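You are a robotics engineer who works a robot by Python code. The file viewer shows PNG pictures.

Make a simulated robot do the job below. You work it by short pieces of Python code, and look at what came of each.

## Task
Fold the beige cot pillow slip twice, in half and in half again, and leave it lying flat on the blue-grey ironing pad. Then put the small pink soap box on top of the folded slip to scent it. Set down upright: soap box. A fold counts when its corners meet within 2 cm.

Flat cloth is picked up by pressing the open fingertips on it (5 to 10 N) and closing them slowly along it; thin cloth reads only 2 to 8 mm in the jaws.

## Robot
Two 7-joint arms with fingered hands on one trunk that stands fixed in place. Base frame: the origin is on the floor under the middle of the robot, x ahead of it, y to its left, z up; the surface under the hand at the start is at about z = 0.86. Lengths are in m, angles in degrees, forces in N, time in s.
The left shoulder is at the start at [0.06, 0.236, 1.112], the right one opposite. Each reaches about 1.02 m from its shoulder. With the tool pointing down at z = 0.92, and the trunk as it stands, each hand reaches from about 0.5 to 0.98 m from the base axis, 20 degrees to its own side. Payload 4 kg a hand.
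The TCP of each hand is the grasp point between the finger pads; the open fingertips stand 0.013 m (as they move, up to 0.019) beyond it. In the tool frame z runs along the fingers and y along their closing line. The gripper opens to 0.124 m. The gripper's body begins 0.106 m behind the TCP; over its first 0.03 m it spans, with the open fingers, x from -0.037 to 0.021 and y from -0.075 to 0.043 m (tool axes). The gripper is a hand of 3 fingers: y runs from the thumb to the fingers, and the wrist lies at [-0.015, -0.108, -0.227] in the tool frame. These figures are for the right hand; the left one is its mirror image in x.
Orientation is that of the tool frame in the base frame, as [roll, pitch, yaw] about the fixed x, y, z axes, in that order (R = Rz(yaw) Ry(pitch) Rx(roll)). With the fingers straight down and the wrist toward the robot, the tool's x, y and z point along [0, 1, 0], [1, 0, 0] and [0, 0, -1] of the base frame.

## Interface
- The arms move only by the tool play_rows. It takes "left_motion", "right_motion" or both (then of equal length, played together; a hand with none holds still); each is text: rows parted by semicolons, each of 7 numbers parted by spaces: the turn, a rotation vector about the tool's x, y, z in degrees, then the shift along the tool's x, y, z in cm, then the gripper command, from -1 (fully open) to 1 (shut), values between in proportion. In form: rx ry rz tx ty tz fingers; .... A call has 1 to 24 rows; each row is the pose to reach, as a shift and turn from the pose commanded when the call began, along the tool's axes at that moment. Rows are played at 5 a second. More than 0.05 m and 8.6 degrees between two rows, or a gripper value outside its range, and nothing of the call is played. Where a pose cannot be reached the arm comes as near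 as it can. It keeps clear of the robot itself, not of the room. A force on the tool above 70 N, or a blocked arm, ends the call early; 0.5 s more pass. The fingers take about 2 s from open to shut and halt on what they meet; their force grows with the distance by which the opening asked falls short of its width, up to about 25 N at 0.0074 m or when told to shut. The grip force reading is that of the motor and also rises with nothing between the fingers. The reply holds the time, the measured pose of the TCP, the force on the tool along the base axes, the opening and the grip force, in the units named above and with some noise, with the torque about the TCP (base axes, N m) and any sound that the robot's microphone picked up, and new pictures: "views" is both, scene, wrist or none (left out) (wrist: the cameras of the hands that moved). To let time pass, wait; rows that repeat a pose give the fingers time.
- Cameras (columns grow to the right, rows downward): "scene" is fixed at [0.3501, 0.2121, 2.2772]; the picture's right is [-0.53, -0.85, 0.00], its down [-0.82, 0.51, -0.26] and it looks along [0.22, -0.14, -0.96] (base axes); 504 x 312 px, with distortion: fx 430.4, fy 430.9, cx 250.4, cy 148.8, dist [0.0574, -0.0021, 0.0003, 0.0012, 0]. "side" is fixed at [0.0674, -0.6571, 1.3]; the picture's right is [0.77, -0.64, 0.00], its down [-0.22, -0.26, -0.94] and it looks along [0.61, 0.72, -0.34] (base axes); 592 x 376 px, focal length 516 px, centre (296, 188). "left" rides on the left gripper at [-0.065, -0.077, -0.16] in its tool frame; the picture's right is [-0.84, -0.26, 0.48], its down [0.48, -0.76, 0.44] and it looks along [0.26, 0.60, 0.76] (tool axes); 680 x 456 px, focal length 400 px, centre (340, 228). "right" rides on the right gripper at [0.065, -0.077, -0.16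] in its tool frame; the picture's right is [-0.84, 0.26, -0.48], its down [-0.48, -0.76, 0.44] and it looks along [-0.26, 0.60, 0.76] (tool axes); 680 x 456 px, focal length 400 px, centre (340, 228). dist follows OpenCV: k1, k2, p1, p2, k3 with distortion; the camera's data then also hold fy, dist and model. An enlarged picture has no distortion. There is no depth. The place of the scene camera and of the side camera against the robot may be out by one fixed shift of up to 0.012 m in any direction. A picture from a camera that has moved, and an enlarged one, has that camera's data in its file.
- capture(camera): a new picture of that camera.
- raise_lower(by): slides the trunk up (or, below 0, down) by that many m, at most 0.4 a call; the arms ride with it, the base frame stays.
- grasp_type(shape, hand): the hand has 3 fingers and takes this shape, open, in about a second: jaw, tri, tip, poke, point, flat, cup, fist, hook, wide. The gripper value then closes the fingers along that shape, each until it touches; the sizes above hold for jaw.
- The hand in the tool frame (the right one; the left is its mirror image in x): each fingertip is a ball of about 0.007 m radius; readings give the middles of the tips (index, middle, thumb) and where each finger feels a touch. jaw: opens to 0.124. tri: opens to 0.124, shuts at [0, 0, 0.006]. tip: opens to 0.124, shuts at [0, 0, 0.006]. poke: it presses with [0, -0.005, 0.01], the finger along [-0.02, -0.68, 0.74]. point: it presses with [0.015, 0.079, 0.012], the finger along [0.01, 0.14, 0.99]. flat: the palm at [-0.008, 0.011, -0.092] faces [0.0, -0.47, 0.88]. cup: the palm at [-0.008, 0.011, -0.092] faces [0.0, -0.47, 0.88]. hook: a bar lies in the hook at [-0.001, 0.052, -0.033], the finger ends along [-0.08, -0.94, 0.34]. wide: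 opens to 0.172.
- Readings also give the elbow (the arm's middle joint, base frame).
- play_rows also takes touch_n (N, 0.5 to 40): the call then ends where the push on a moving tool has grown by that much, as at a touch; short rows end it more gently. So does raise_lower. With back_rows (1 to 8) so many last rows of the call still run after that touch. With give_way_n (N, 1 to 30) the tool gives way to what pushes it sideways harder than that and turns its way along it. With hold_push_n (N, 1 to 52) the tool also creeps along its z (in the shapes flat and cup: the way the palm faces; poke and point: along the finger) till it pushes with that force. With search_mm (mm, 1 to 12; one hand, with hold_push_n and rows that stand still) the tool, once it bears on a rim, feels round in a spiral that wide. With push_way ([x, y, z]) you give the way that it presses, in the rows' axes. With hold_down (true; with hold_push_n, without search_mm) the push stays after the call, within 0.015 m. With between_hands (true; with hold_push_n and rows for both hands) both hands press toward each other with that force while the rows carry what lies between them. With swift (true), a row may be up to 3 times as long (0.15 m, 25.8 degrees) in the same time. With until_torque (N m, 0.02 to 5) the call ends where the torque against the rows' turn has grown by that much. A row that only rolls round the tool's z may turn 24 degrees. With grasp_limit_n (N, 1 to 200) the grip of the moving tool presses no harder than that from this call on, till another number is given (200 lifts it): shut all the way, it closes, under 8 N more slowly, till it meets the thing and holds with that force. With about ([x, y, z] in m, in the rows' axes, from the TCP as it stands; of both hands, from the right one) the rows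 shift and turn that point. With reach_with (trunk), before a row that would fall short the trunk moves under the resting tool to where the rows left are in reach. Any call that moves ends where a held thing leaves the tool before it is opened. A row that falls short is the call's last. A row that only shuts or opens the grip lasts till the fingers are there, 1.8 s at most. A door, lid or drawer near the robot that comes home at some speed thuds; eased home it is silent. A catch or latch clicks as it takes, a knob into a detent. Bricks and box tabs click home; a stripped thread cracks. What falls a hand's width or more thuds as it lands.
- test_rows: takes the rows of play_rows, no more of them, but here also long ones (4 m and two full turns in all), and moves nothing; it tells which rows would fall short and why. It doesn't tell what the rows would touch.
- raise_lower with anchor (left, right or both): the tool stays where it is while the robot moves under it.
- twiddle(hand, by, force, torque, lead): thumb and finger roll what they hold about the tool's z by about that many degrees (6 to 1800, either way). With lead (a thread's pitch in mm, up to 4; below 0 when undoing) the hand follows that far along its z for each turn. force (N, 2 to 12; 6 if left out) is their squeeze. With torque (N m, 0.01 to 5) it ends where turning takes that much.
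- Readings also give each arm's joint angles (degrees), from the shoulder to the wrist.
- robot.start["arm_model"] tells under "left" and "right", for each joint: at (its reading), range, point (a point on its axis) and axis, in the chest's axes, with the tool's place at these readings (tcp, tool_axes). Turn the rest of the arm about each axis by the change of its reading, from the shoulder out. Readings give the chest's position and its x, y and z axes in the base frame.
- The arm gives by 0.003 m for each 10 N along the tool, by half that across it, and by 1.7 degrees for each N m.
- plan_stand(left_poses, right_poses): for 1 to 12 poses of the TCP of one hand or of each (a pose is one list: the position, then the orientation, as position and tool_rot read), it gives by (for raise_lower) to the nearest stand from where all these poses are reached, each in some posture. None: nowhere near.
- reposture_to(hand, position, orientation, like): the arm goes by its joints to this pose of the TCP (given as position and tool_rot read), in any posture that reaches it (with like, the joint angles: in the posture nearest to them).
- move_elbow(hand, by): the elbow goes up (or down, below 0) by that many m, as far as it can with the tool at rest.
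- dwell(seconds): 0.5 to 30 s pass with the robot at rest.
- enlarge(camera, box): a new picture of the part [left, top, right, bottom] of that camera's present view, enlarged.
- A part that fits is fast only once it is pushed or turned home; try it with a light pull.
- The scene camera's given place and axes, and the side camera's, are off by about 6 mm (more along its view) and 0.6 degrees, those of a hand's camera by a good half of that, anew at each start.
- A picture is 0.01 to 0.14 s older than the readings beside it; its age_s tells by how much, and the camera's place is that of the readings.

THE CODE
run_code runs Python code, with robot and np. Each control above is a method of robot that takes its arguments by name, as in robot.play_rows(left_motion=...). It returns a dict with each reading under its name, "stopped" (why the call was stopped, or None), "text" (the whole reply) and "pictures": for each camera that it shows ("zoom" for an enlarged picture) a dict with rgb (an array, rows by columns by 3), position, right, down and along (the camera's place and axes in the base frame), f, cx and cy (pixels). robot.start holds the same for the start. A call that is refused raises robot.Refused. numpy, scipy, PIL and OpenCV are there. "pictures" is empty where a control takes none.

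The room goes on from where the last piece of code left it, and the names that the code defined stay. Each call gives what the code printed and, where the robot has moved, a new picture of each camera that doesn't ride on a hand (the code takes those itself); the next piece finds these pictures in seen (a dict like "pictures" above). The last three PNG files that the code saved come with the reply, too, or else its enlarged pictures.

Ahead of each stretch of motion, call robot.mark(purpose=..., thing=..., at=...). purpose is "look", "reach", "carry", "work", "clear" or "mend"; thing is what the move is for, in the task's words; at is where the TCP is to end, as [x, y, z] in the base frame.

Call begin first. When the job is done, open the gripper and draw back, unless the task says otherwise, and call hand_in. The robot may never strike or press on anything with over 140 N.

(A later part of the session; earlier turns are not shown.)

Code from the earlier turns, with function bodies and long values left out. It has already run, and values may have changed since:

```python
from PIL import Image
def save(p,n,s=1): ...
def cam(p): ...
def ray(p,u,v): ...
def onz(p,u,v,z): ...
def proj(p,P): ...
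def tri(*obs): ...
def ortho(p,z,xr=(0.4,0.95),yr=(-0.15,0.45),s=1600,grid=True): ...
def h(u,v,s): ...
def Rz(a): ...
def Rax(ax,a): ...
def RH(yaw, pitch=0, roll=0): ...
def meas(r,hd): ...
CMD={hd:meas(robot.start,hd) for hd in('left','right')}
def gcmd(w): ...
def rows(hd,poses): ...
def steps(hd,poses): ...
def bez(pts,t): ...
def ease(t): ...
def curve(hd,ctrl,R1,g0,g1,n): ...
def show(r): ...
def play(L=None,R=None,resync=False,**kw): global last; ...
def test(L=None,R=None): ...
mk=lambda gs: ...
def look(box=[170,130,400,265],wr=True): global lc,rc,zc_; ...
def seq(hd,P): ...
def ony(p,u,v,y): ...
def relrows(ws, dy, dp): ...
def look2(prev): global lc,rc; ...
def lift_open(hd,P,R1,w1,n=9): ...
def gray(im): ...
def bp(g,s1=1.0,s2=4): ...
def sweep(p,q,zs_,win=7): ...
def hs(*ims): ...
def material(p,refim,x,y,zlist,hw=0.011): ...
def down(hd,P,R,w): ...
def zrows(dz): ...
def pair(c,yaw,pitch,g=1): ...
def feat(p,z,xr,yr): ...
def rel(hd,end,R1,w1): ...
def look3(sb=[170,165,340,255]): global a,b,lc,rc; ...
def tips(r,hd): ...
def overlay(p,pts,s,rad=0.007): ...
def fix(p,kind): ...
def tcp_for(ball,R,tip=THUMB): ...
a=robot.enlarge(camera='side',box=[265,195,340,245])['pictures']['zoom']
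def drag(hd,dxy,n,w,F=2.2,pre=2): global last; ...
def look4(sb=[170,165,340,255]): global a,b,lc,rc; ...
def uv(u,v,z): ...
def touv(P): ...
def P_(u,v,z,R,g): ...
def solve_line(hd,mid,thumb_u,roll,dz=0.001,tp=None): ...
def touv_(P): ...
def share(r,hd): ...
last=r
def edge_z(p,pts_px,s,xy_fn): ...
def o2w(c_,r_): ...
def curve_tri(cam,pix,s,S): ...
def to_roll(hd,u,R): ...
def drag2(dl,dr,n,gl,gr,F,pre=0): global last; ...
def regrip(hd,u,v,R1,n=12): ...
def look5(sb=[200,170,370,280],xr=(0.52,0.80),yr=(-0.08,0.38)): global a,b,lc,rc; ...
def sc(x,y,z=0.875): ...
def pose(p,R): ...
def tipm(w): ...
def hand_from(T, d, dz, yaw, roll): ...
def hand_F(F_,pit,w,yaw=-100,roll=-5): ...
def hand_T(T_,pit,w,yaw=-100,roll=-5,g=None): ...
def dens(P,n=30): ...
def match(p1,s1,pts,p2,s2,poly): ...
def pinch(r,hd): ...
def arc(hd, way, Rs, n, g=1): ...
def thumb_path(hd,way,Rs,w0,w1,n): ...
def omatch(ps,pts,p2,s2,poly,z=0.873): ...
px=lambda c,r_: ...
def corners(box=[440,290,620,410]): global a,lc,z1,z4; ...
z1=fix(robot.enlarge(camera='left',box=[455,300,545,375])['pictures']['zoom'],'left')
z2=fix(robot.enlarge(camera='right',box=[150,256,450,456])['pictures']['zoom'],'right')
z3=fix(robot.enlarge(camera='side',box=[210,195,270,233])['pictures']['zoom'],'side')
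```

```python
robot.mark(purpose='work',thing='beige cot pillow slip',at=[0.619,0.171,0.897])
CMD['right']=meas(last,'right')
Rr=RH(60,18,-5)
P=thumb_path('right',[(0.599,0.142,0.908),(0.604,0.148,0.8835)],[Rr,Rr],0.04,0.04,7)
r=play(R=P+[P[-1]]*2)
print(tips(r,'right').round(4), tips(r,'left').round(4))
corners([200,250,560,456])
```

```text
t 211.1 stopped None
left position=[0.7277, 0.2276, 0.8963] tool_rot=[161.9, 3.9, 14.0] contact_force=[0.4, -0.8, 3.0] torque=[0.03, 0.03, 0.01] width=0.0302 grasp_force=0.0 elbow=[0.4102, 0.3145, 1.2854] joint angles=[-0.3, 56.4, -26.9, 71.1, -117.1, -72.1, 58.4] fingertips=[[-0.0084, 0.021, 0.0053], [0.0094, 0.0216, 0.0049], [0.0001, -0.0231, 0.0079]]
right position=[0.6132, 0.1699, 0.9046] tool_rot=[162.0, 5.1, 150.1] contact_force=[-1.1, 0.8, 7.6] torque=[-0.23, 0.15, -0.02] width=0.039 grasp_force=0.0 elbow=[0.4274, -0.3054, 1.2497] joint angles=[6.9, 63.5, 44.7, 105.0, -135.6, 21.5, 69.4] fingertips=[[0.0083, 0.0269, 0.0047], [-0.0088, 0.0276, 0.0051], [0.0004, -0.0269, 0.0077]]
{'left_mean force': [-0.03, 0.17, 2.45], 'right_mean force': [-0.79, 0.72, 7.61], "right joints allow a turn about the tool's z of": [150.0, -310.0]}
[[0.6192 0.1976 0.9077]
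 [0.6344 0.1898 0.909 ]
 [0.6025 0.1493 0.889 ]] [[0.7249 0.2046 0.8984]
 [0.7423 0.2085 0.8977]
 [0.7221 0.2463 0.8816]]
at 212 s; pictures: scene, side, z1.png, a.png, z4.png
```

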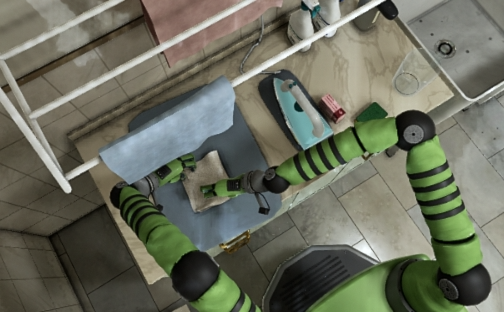

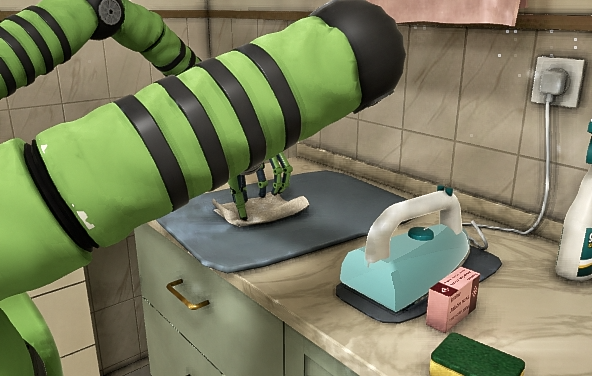

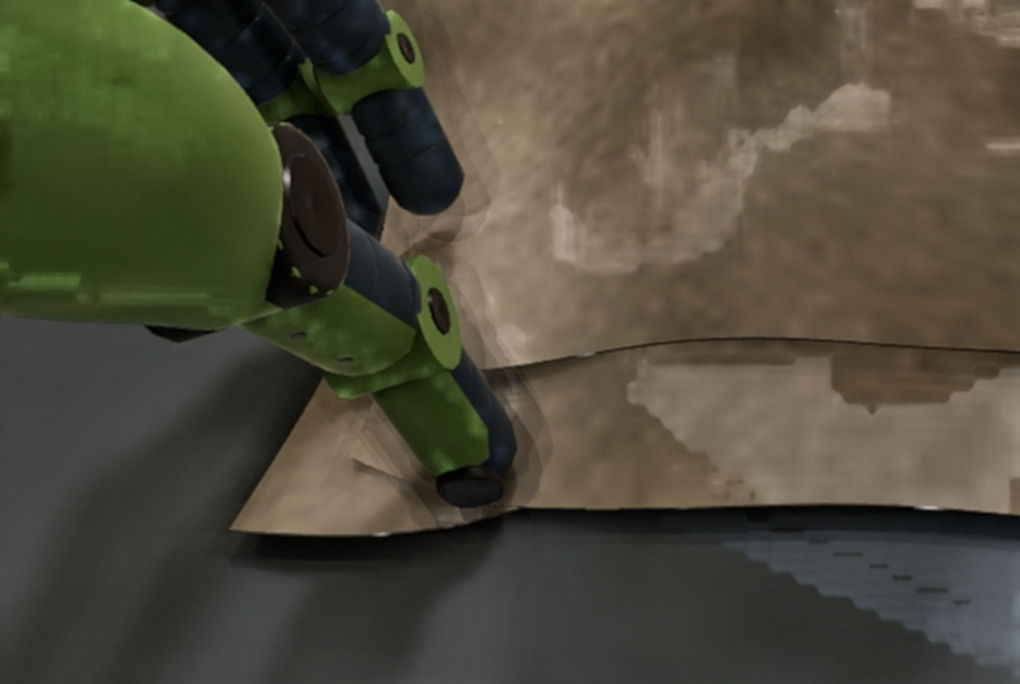

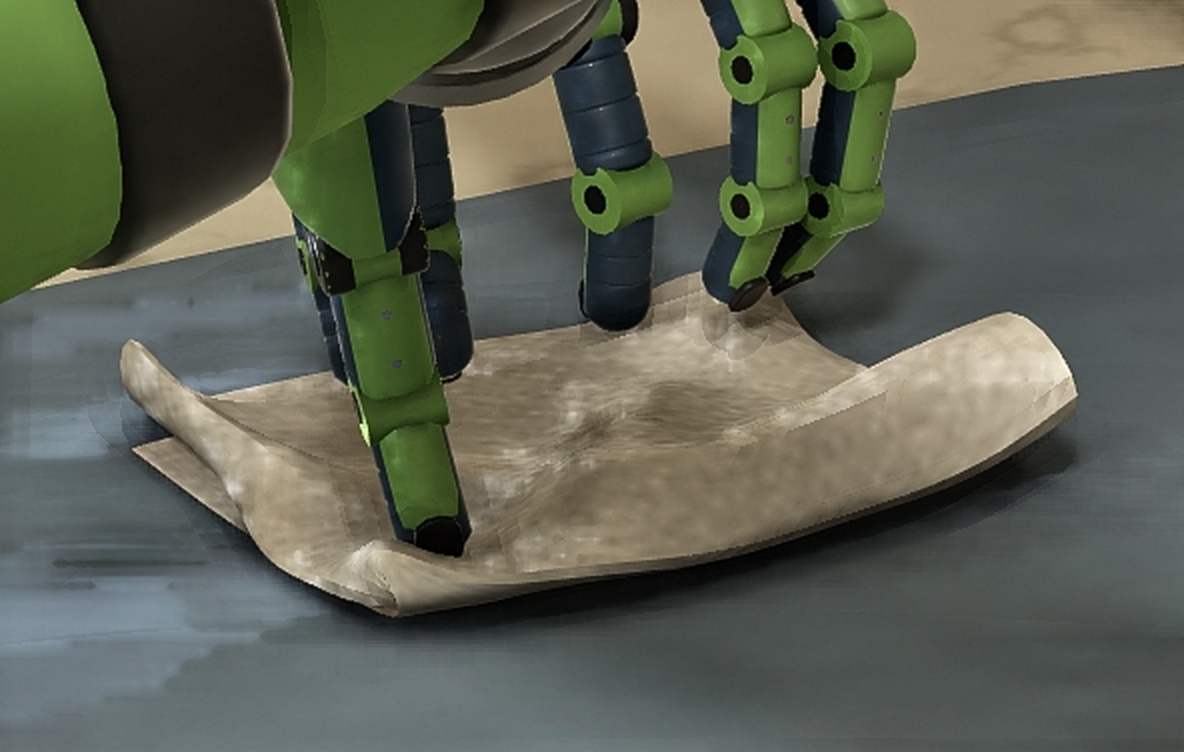

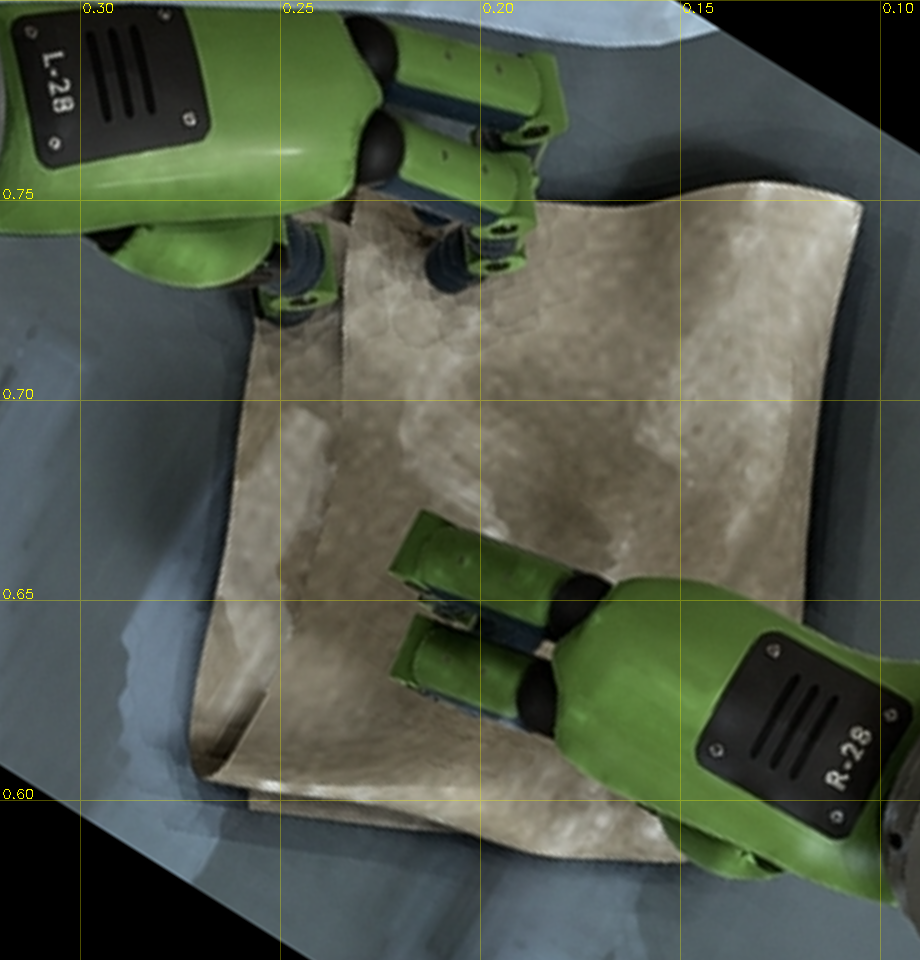

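```python
robot.mark(purpose='work',thing='beige cot pillow slip',at=[0.741,0.235,0.896])
r=drag('left',(0.013,0.007),n=7,w=0.03,F=1.8,pre=1)
corners([200,250,560,456])
```

```text
t 213.9 stopped None
left position=[0.7404, 0.2347, 0.8959] tool_rot=[161.9, 4.0, 14.1] contact_force=[-0.4, -0.5, 2.7] torque=[0.03, 0.05, 0.04] width=0.0306 grasp_force=0.1 elbow=[0.4151, 0.318, 1.2707] joint angles=[0.7, 58.3, -27.0, 66.8, -117.3, -73.7, 60.3] fingertips=[[-0.0084, 0.021, 0.0053], [0.0094, 0.0216, 0.0049], [-0.0007, -0.0239, 0.0082]]
right position=[0.6149, 0.17, 0.9029] tool_rot=[162.0, 5.1, 150.1] contact_force=[0.7, 0.7, 4.1] torque=[-0.12, 0.06, 0.0] width=0.0389 grasp_force=0.0 elbow=[0.4287, -0.3037, 1.2465] joint angles=[7.1, 63.8, 44.9, 105.0, -136.0, 21.6, 69.4] fingertips=[[0.0083, 0.0269, 0.0047], [-0.0088, 0.0276, 0.0051], [0.0004, -0.0269, 0.0077]]
{"left joints allow a turn about the tool's z of": [50.0, -110.0]}
[[0.7376 0.2117 0.898 ]
 [0.755  0.2156 0.8973]
 [0.7338 0.2538 0.8808]]
at 214 s; pictures: scene, side, z1.png, a.png, z4.png
```

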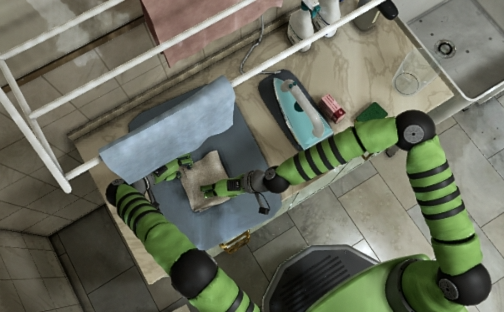

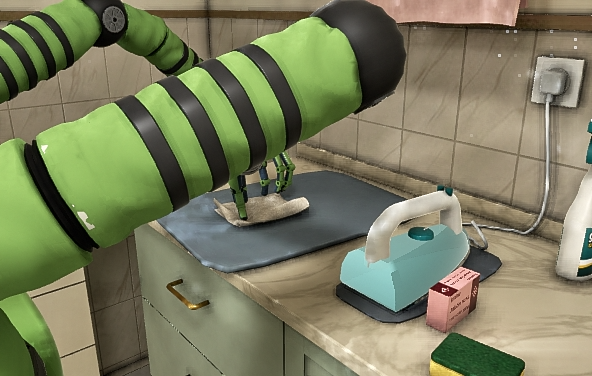

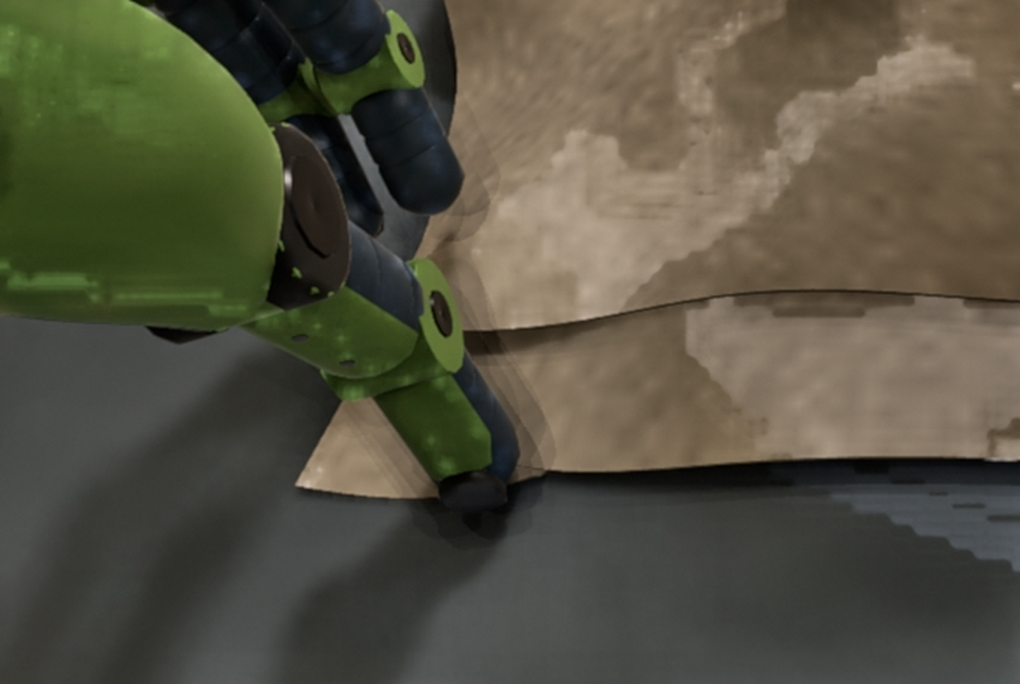

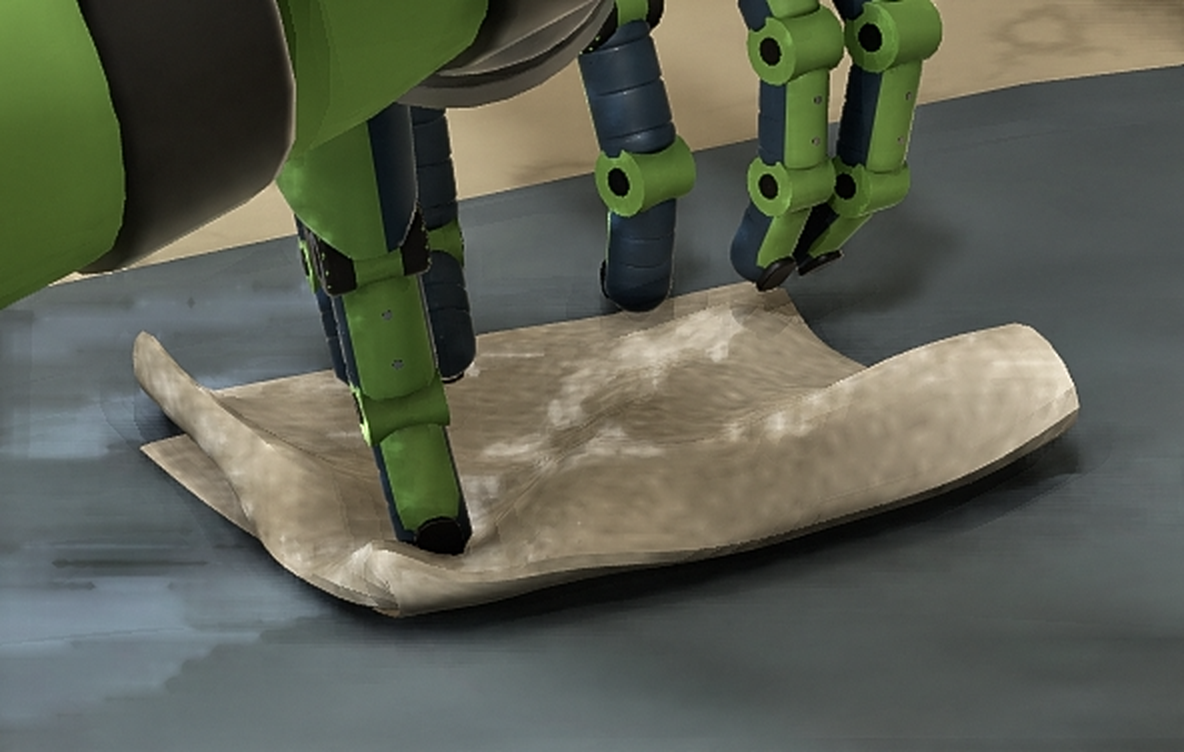

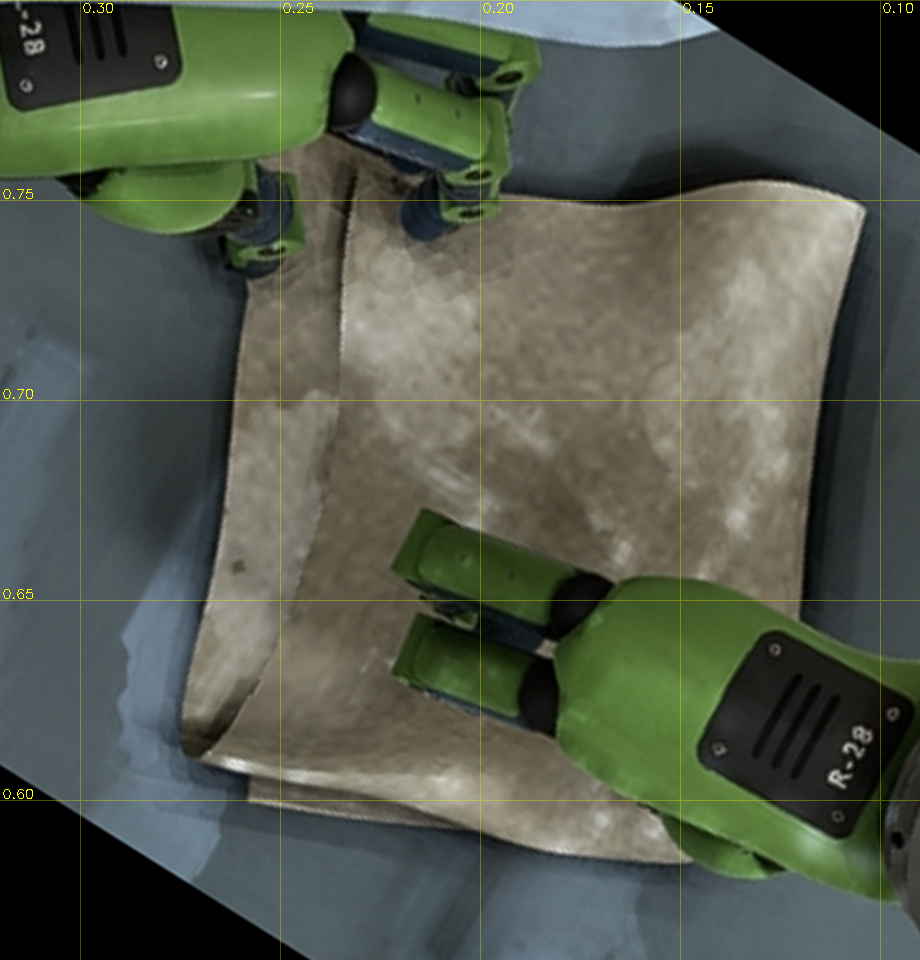

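```python
zz=fix(robot.enlarge(camera='left',box=[290,310,420,410])['pictures']['zoom'],'left')
im=zz['rgb'].astype(float); im=np.clip((im-40)*1.9,0,255).astype(np.uint8)
Image.fromarray(im).resize((im.shape[1]*2,im.shape[0]*2),Image.LANCZOS).save('z2.png')
za=fix(robot.enlarge(camera='side',box=[255,180,305,212])['pictures']['zoom'],'side'); save(za,'a.png',2)
zs=fix(robot.enlarge(camera='scene',box=[172,160,212,190])['pictures']['zoom'],'scene'); save(zs,'s.png',2)
print(onz(z1,297/1.5,487/1.5,0.875))
```

```text
[0.76997061 0.25395077 0.875     ]
at 214 s; pictures: z2.png, a.png, s.png
```

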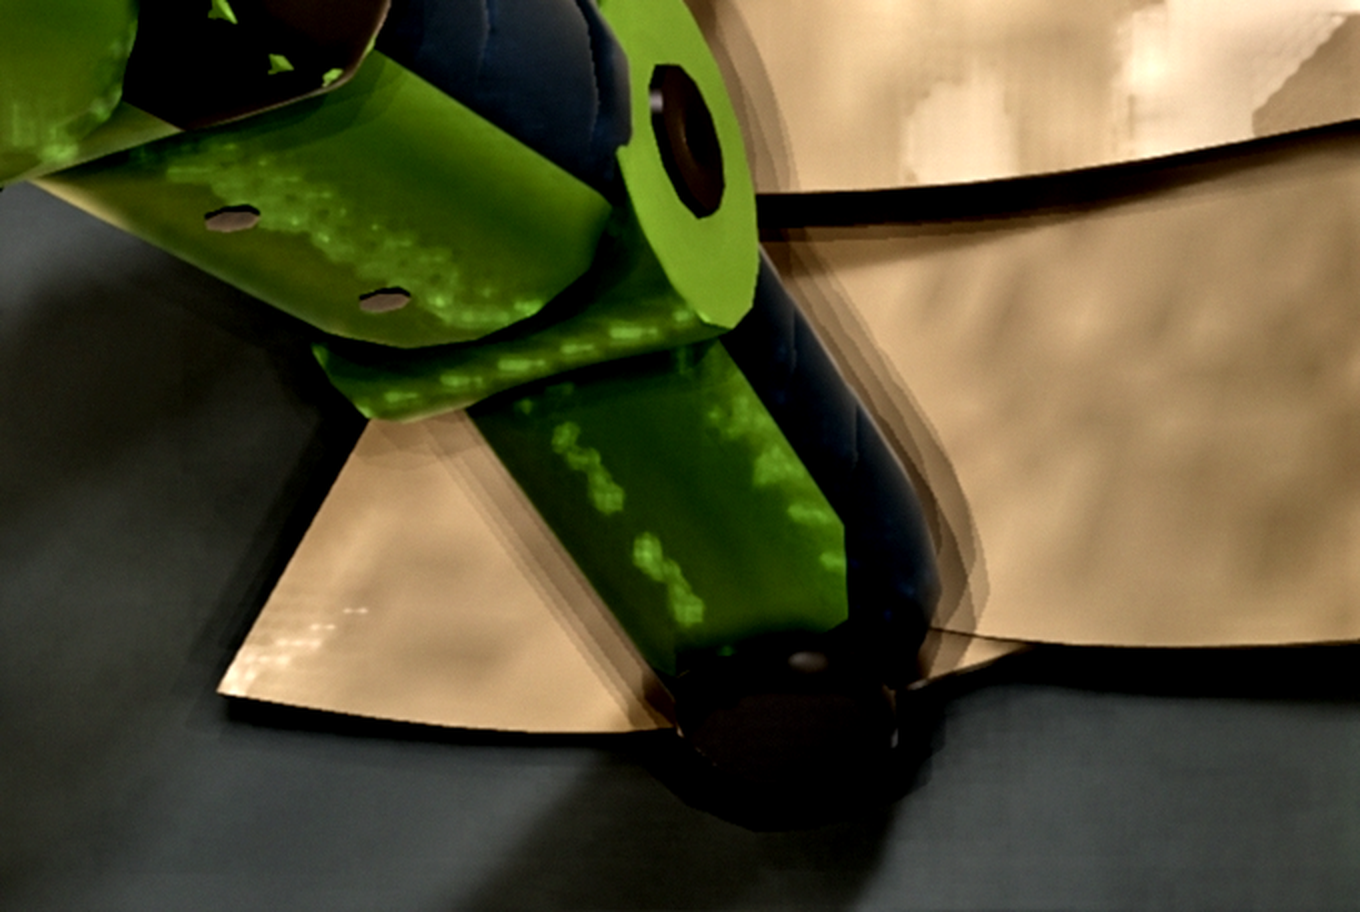

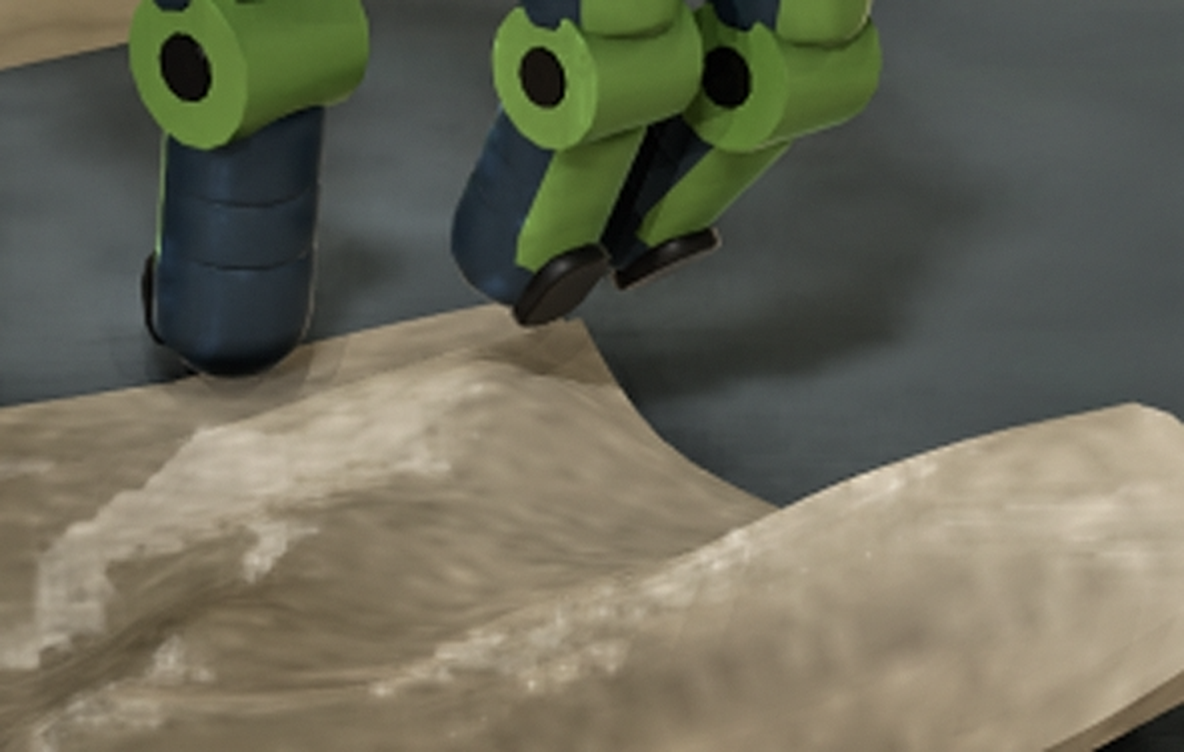

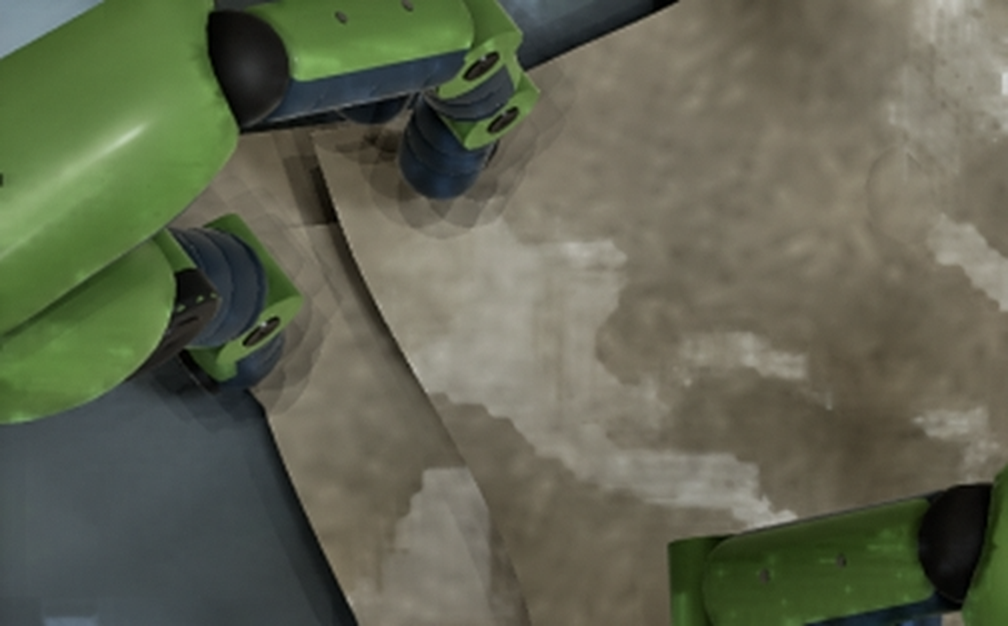

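```python
s0=fix(robot.start['pictures']['scene'],'scene')
Image.fromarray(ortho(s0,0.873,(0.40,0.90),(-0.15,0.45),1800)).save('o0.png')
sd=fix(robot.start['pictures']['side'],'side')
Image.fromarray(ortho(sd,0.873,(0.40,0.90),(-0.15,0.45),1800)).save('o2.png')
lc=fix(robot.capture(camera='left')['pictures']['left'],'left'); rc=fix(robot.capture(camera='right')['pictures']['right'],'right')
Image.fromarray(hs(lc['rgb'],rc['rgb'])).save('w.png')
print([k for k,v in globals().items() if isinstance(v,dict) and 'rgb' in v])
print(lc['position'],rc['position'])
```

```text
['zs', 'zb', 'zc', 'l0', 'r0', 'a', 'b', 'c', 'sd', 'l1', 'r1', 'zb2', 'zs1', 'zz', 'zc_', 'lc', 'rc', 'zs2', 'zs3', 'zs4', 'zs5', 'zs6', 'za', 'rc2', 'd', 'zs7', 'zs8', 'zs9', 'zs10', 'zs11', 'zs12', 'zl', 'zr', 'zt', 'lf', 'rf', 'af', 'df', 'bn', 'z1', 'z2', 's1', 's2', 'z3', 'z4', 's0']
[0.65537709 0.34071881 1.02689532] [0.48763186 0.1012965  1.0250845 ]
at 214 s; pictures: o0.png, o2.png, w.png
```

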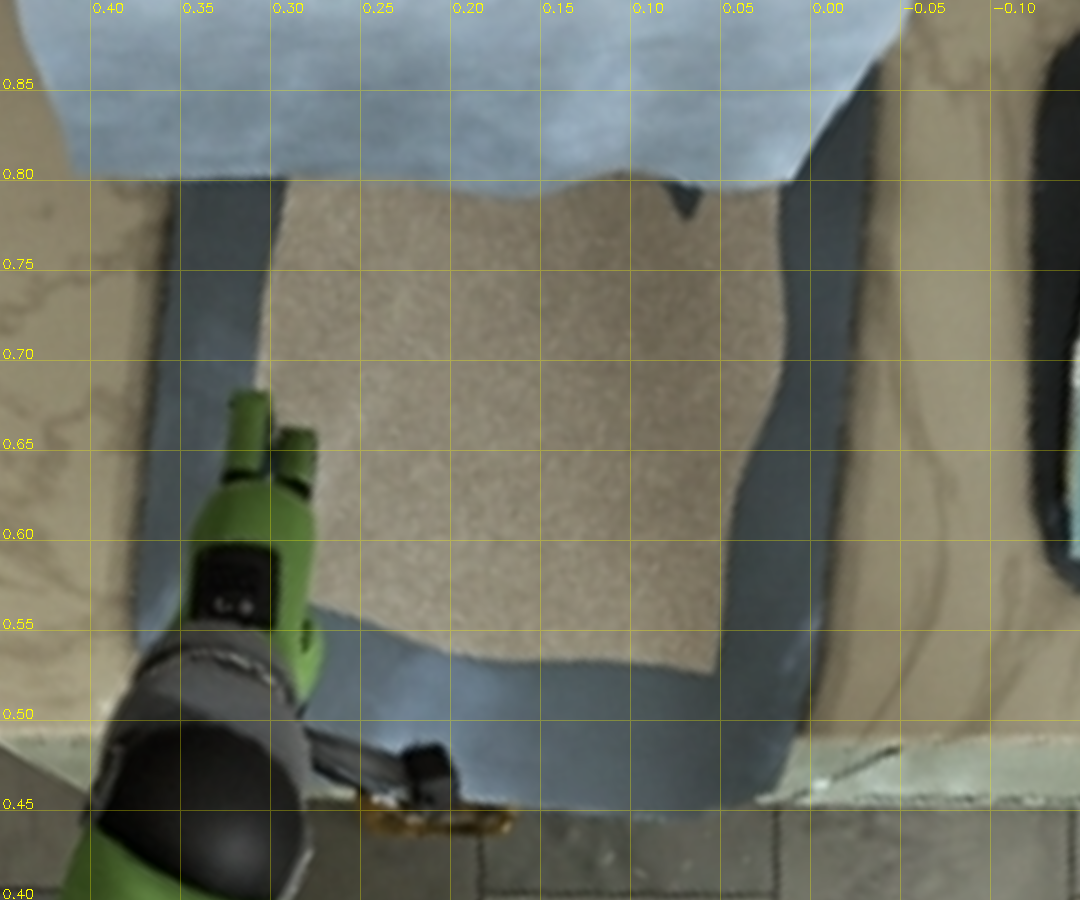

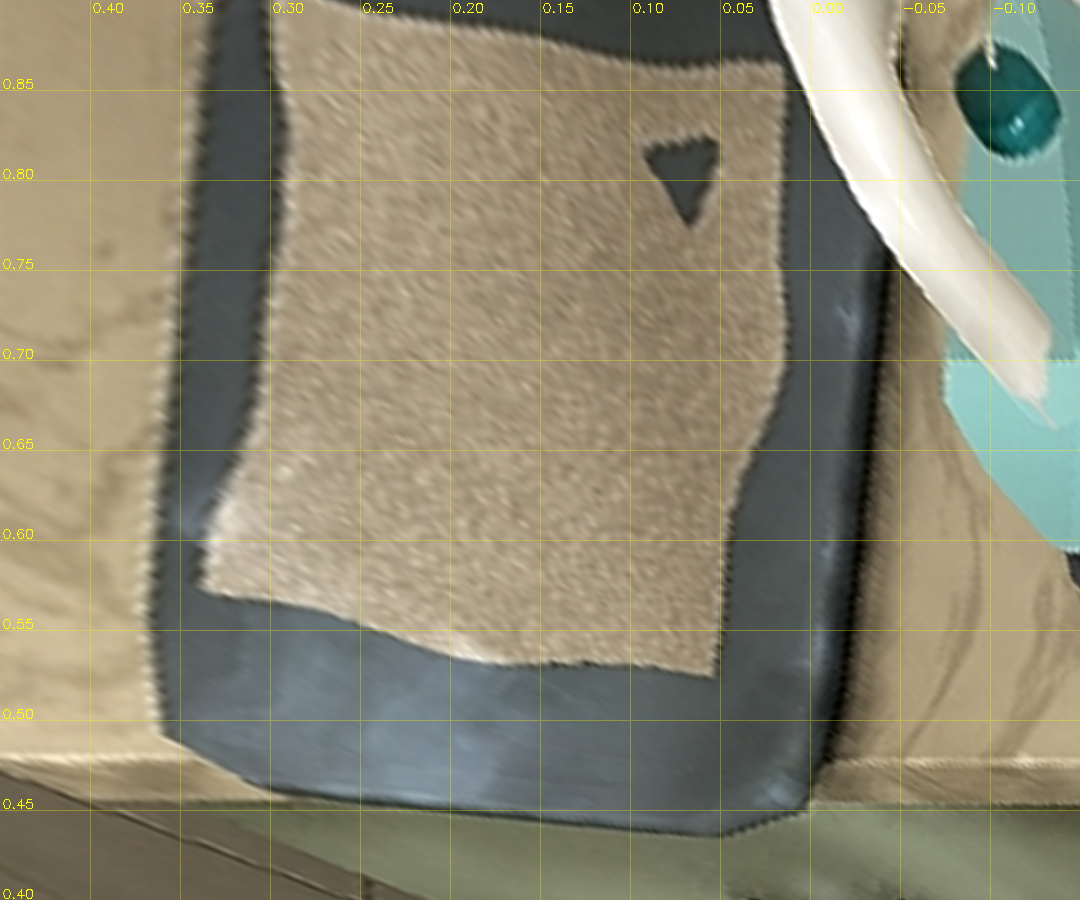

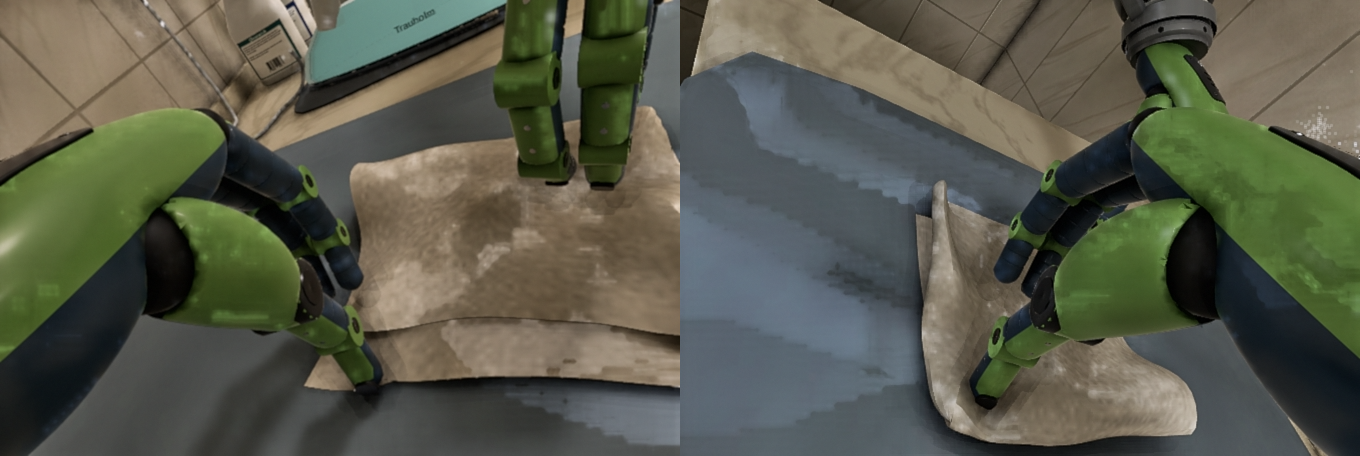

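```python
zr=fix(robot.enlarge(camera='right',box=[160,165,560,456])['pictures']['zoom'],'right'); save(zr,'zr.png',2)
za=fix(robot.enlarge(camera='side',box=[205,188,265,232])['pictures']['zoom'],'side'); save(za,'a.png',2)
zl=fix(robot.enlarge(camera='left',box=[280,90,680,420])['pictures']['zoom'],'left'); save(zl,'zl.png',2)
```

```text
at 214 s; pictures: zr.png, a.png, zl.png
```

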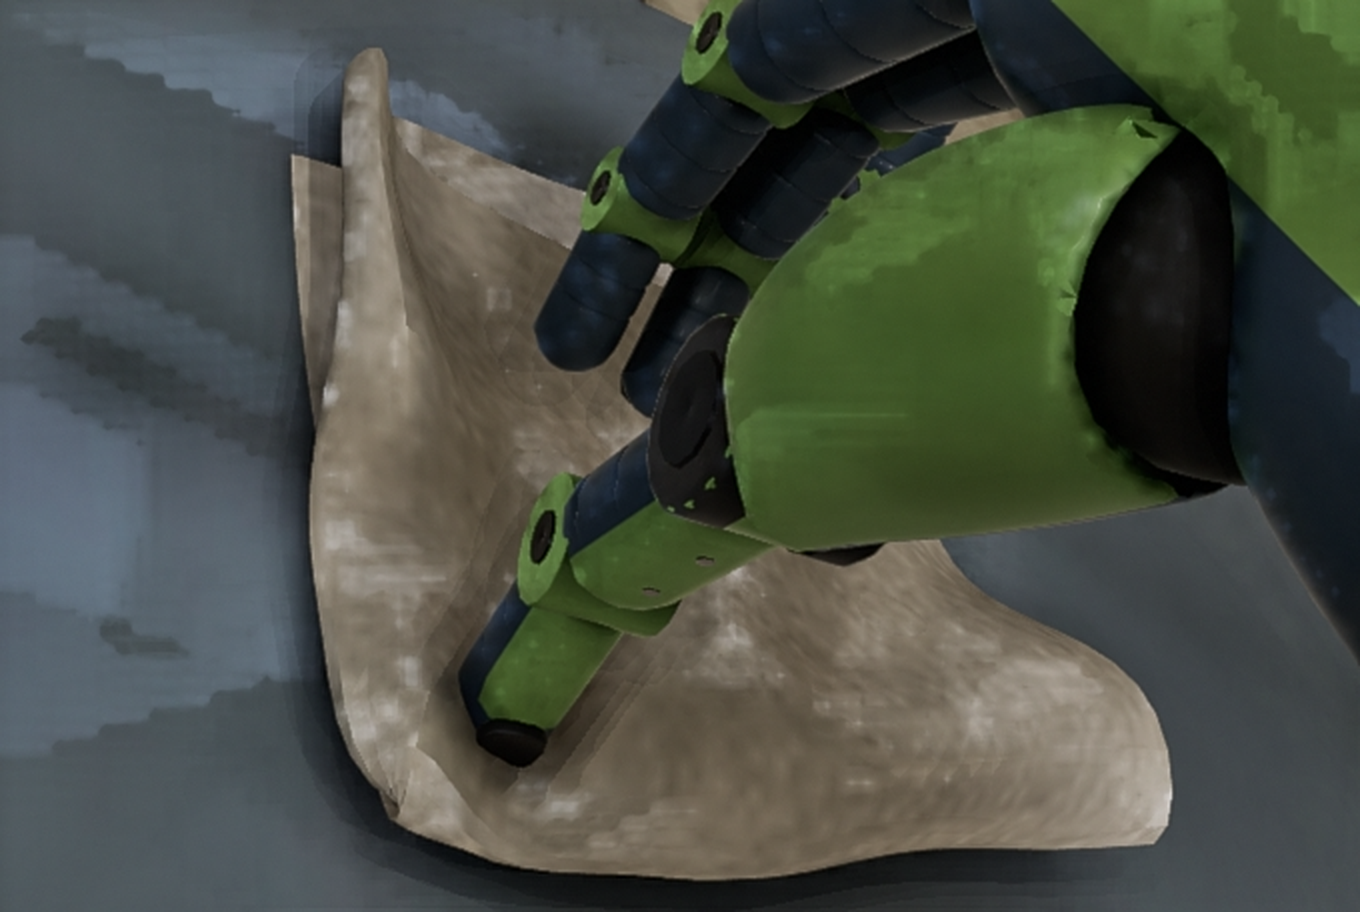

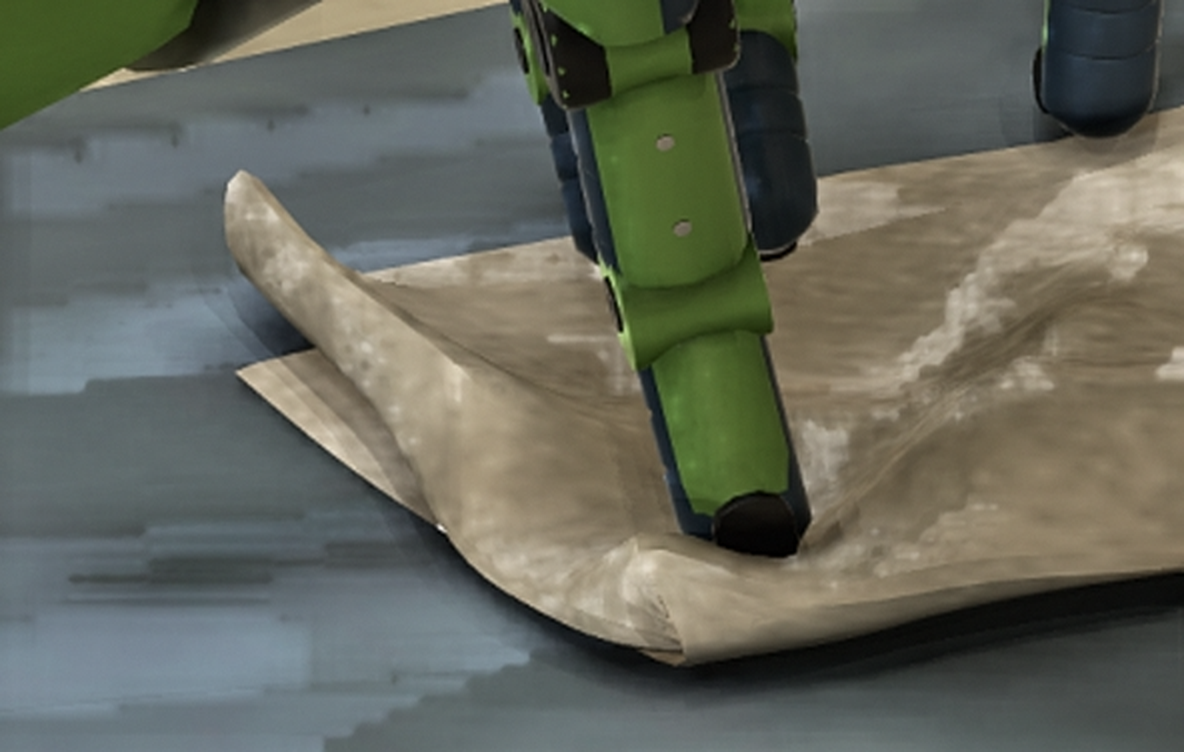

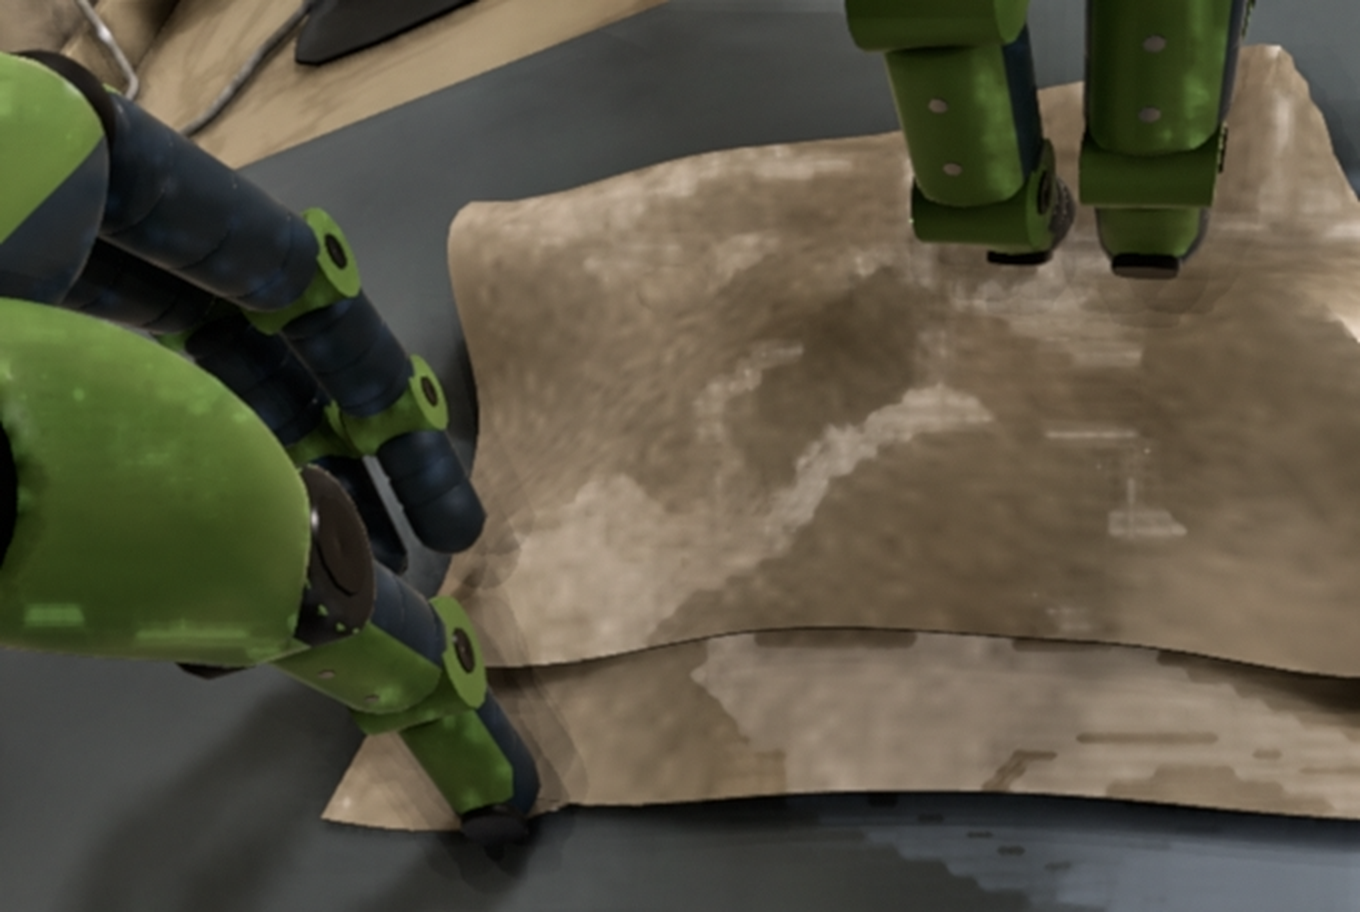

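```python
for nm,(u1,v1),(u2,v2) in [('Vbottom',(395,818),(680,665)),('Vtop',(415,745),(640,537)),('CR',(375,48),(242,171)),('CL',(292,155),(237,373)),('kink',(408,325),(455,365))]:
    print(nm,tri((zr,u1/2,v1/2),(za,u2/2,v2/2)))
for p in [(297,487),(343,400),(415,260),(440,215),(450,130),(455,50)]:
    print(p,onz(z1,p[0]/1.5,p[1]/1.5,0.875).round(4))
print('far end',tri((zr,1155/2,843/2),(a,1078/2,408/2)))
Image.fromarray(ortho(sd,0.873,(0.50,0.96),(-0.05,0.40),2000)).save('o2.png')
```

```text
Vbottom (array([0.58677595, 0.13575811, 0.87691536]), [0.0005, 0.0005])
Vtop (array([0.583198  , 0.1398165 , 0.89187084]), [0.0009, 0.0009])
CR (array([0.60376547, 0.26077277, 0.89703967]), [0.0013, 0.0013])
CL (array([0.59668314, 0.25185465, 0.87426734]), [0.0007, 0.0007])
kink (array([0.60053276, 0.20532524, 0.88885507]), [0.0004, 0.0004])
(297, 487) [0.77  0.254 0.875]
(343, 400) [0.7635 0.2387 0.875 ]
(415, 260) [0.7522 0.2109 0.875 ]
(440, 215) [0.7477 0.2012 0.875 ]
(450, 130) [0.7477 0.1785 0.875 ]
(455, 50) [0.7488 0.1533 0.875 ]
far end (array([0.74101886, 0.10361803, 0.89183208]), [0.0004, 0.0004])
at 214 s; pictures: o2.png
```

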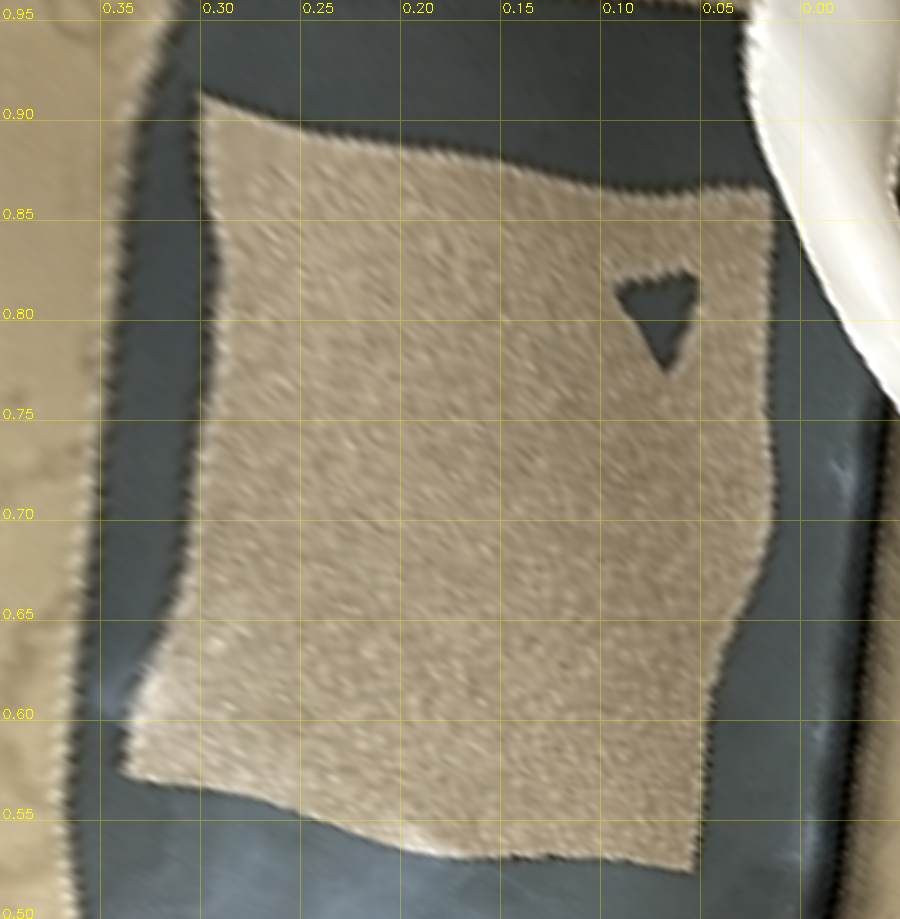

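```python
robot.mark(purpose='work',thing='beige cot pillow slip',at=[0.591,0.157,0.921])
CMD['right']=meas(last,'right')
P=thumb_path('right',[(0.598,0.146,0.903),(0.581,0.134,0.906)],[Rr,Rr],0.04,0.04,6)
r=play(R=P)
print(tips(r,'right').round(4), tips(r,'left').round(4))
zr=fix(robot.enlarge(camera='right',box=[160,165,560,456])['pictures']['zoom'],'right'); save(zr,'zr.png',2)
za=fix(robot.enlarge(camera='side',box=[205,188,265,232])['pictures']['zoom'],'side'); save(za,'a.png',2)
zl=fix(robot.enlarge(camera='left',box=[280,90,680,420])['pictures']['zoom'],'left'); save(zl,'zl.png',2)
```

```text
t 215.7 stopped None
left position=[0.7412, 0.2356, 0.8951] tool_rot=[161.9, 4.0, 14.1] contact_force=[-1.1, 0.0, 0.8] torque=[0.0, 0.01, 0.01] width=0.0301 grasp_force=0.0 elbow=[0.4151, 0.318, 1.2707] joint angles=[0.7, 58.3, -27.0, 66.7, -117.3, -73.7, 60.3] fingertips=[[-0.0084, 0.021, 0.0053], [0.0094, 0.0216, 0.0049], [0.0007, -0.023, 0.008]]
right position=[0.5904, 0.1553, 0.9189] tool_rot=[162.0, 4.7, 149.9] contact_force=[0.1, 0.0, 0.0] torque=[0.03, 0.02, -0.01] width=0.0393 grasp_force=0.1 elbow=[0.4242, -0.3248, 1.2587] joint angles=[9.8, 61.0, 47.5, 110.5, -136.0, 23.5, 70.8] fingertips=[[0.0083, 0.0269, 0.0047], [-0.0088, 0.0276, 0.0051], [0.0008, -0.0274, 0.008]]
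{"right joints allow a turn about the tool's z of": [140.0, -310.0]}
[[0.5965 0.183  0.922 ]
 [0.6117 0.1751 0.9233]
 [0.579  0.1346 0.9028]] [[0.7384 0.2126 0.8972]
 [0.7558 0.2165 0.8965]
 [0.7362 0.2543 0.8803]]
at 216 s; pictures: scene, side, zr.png, a.png, zl.png
```

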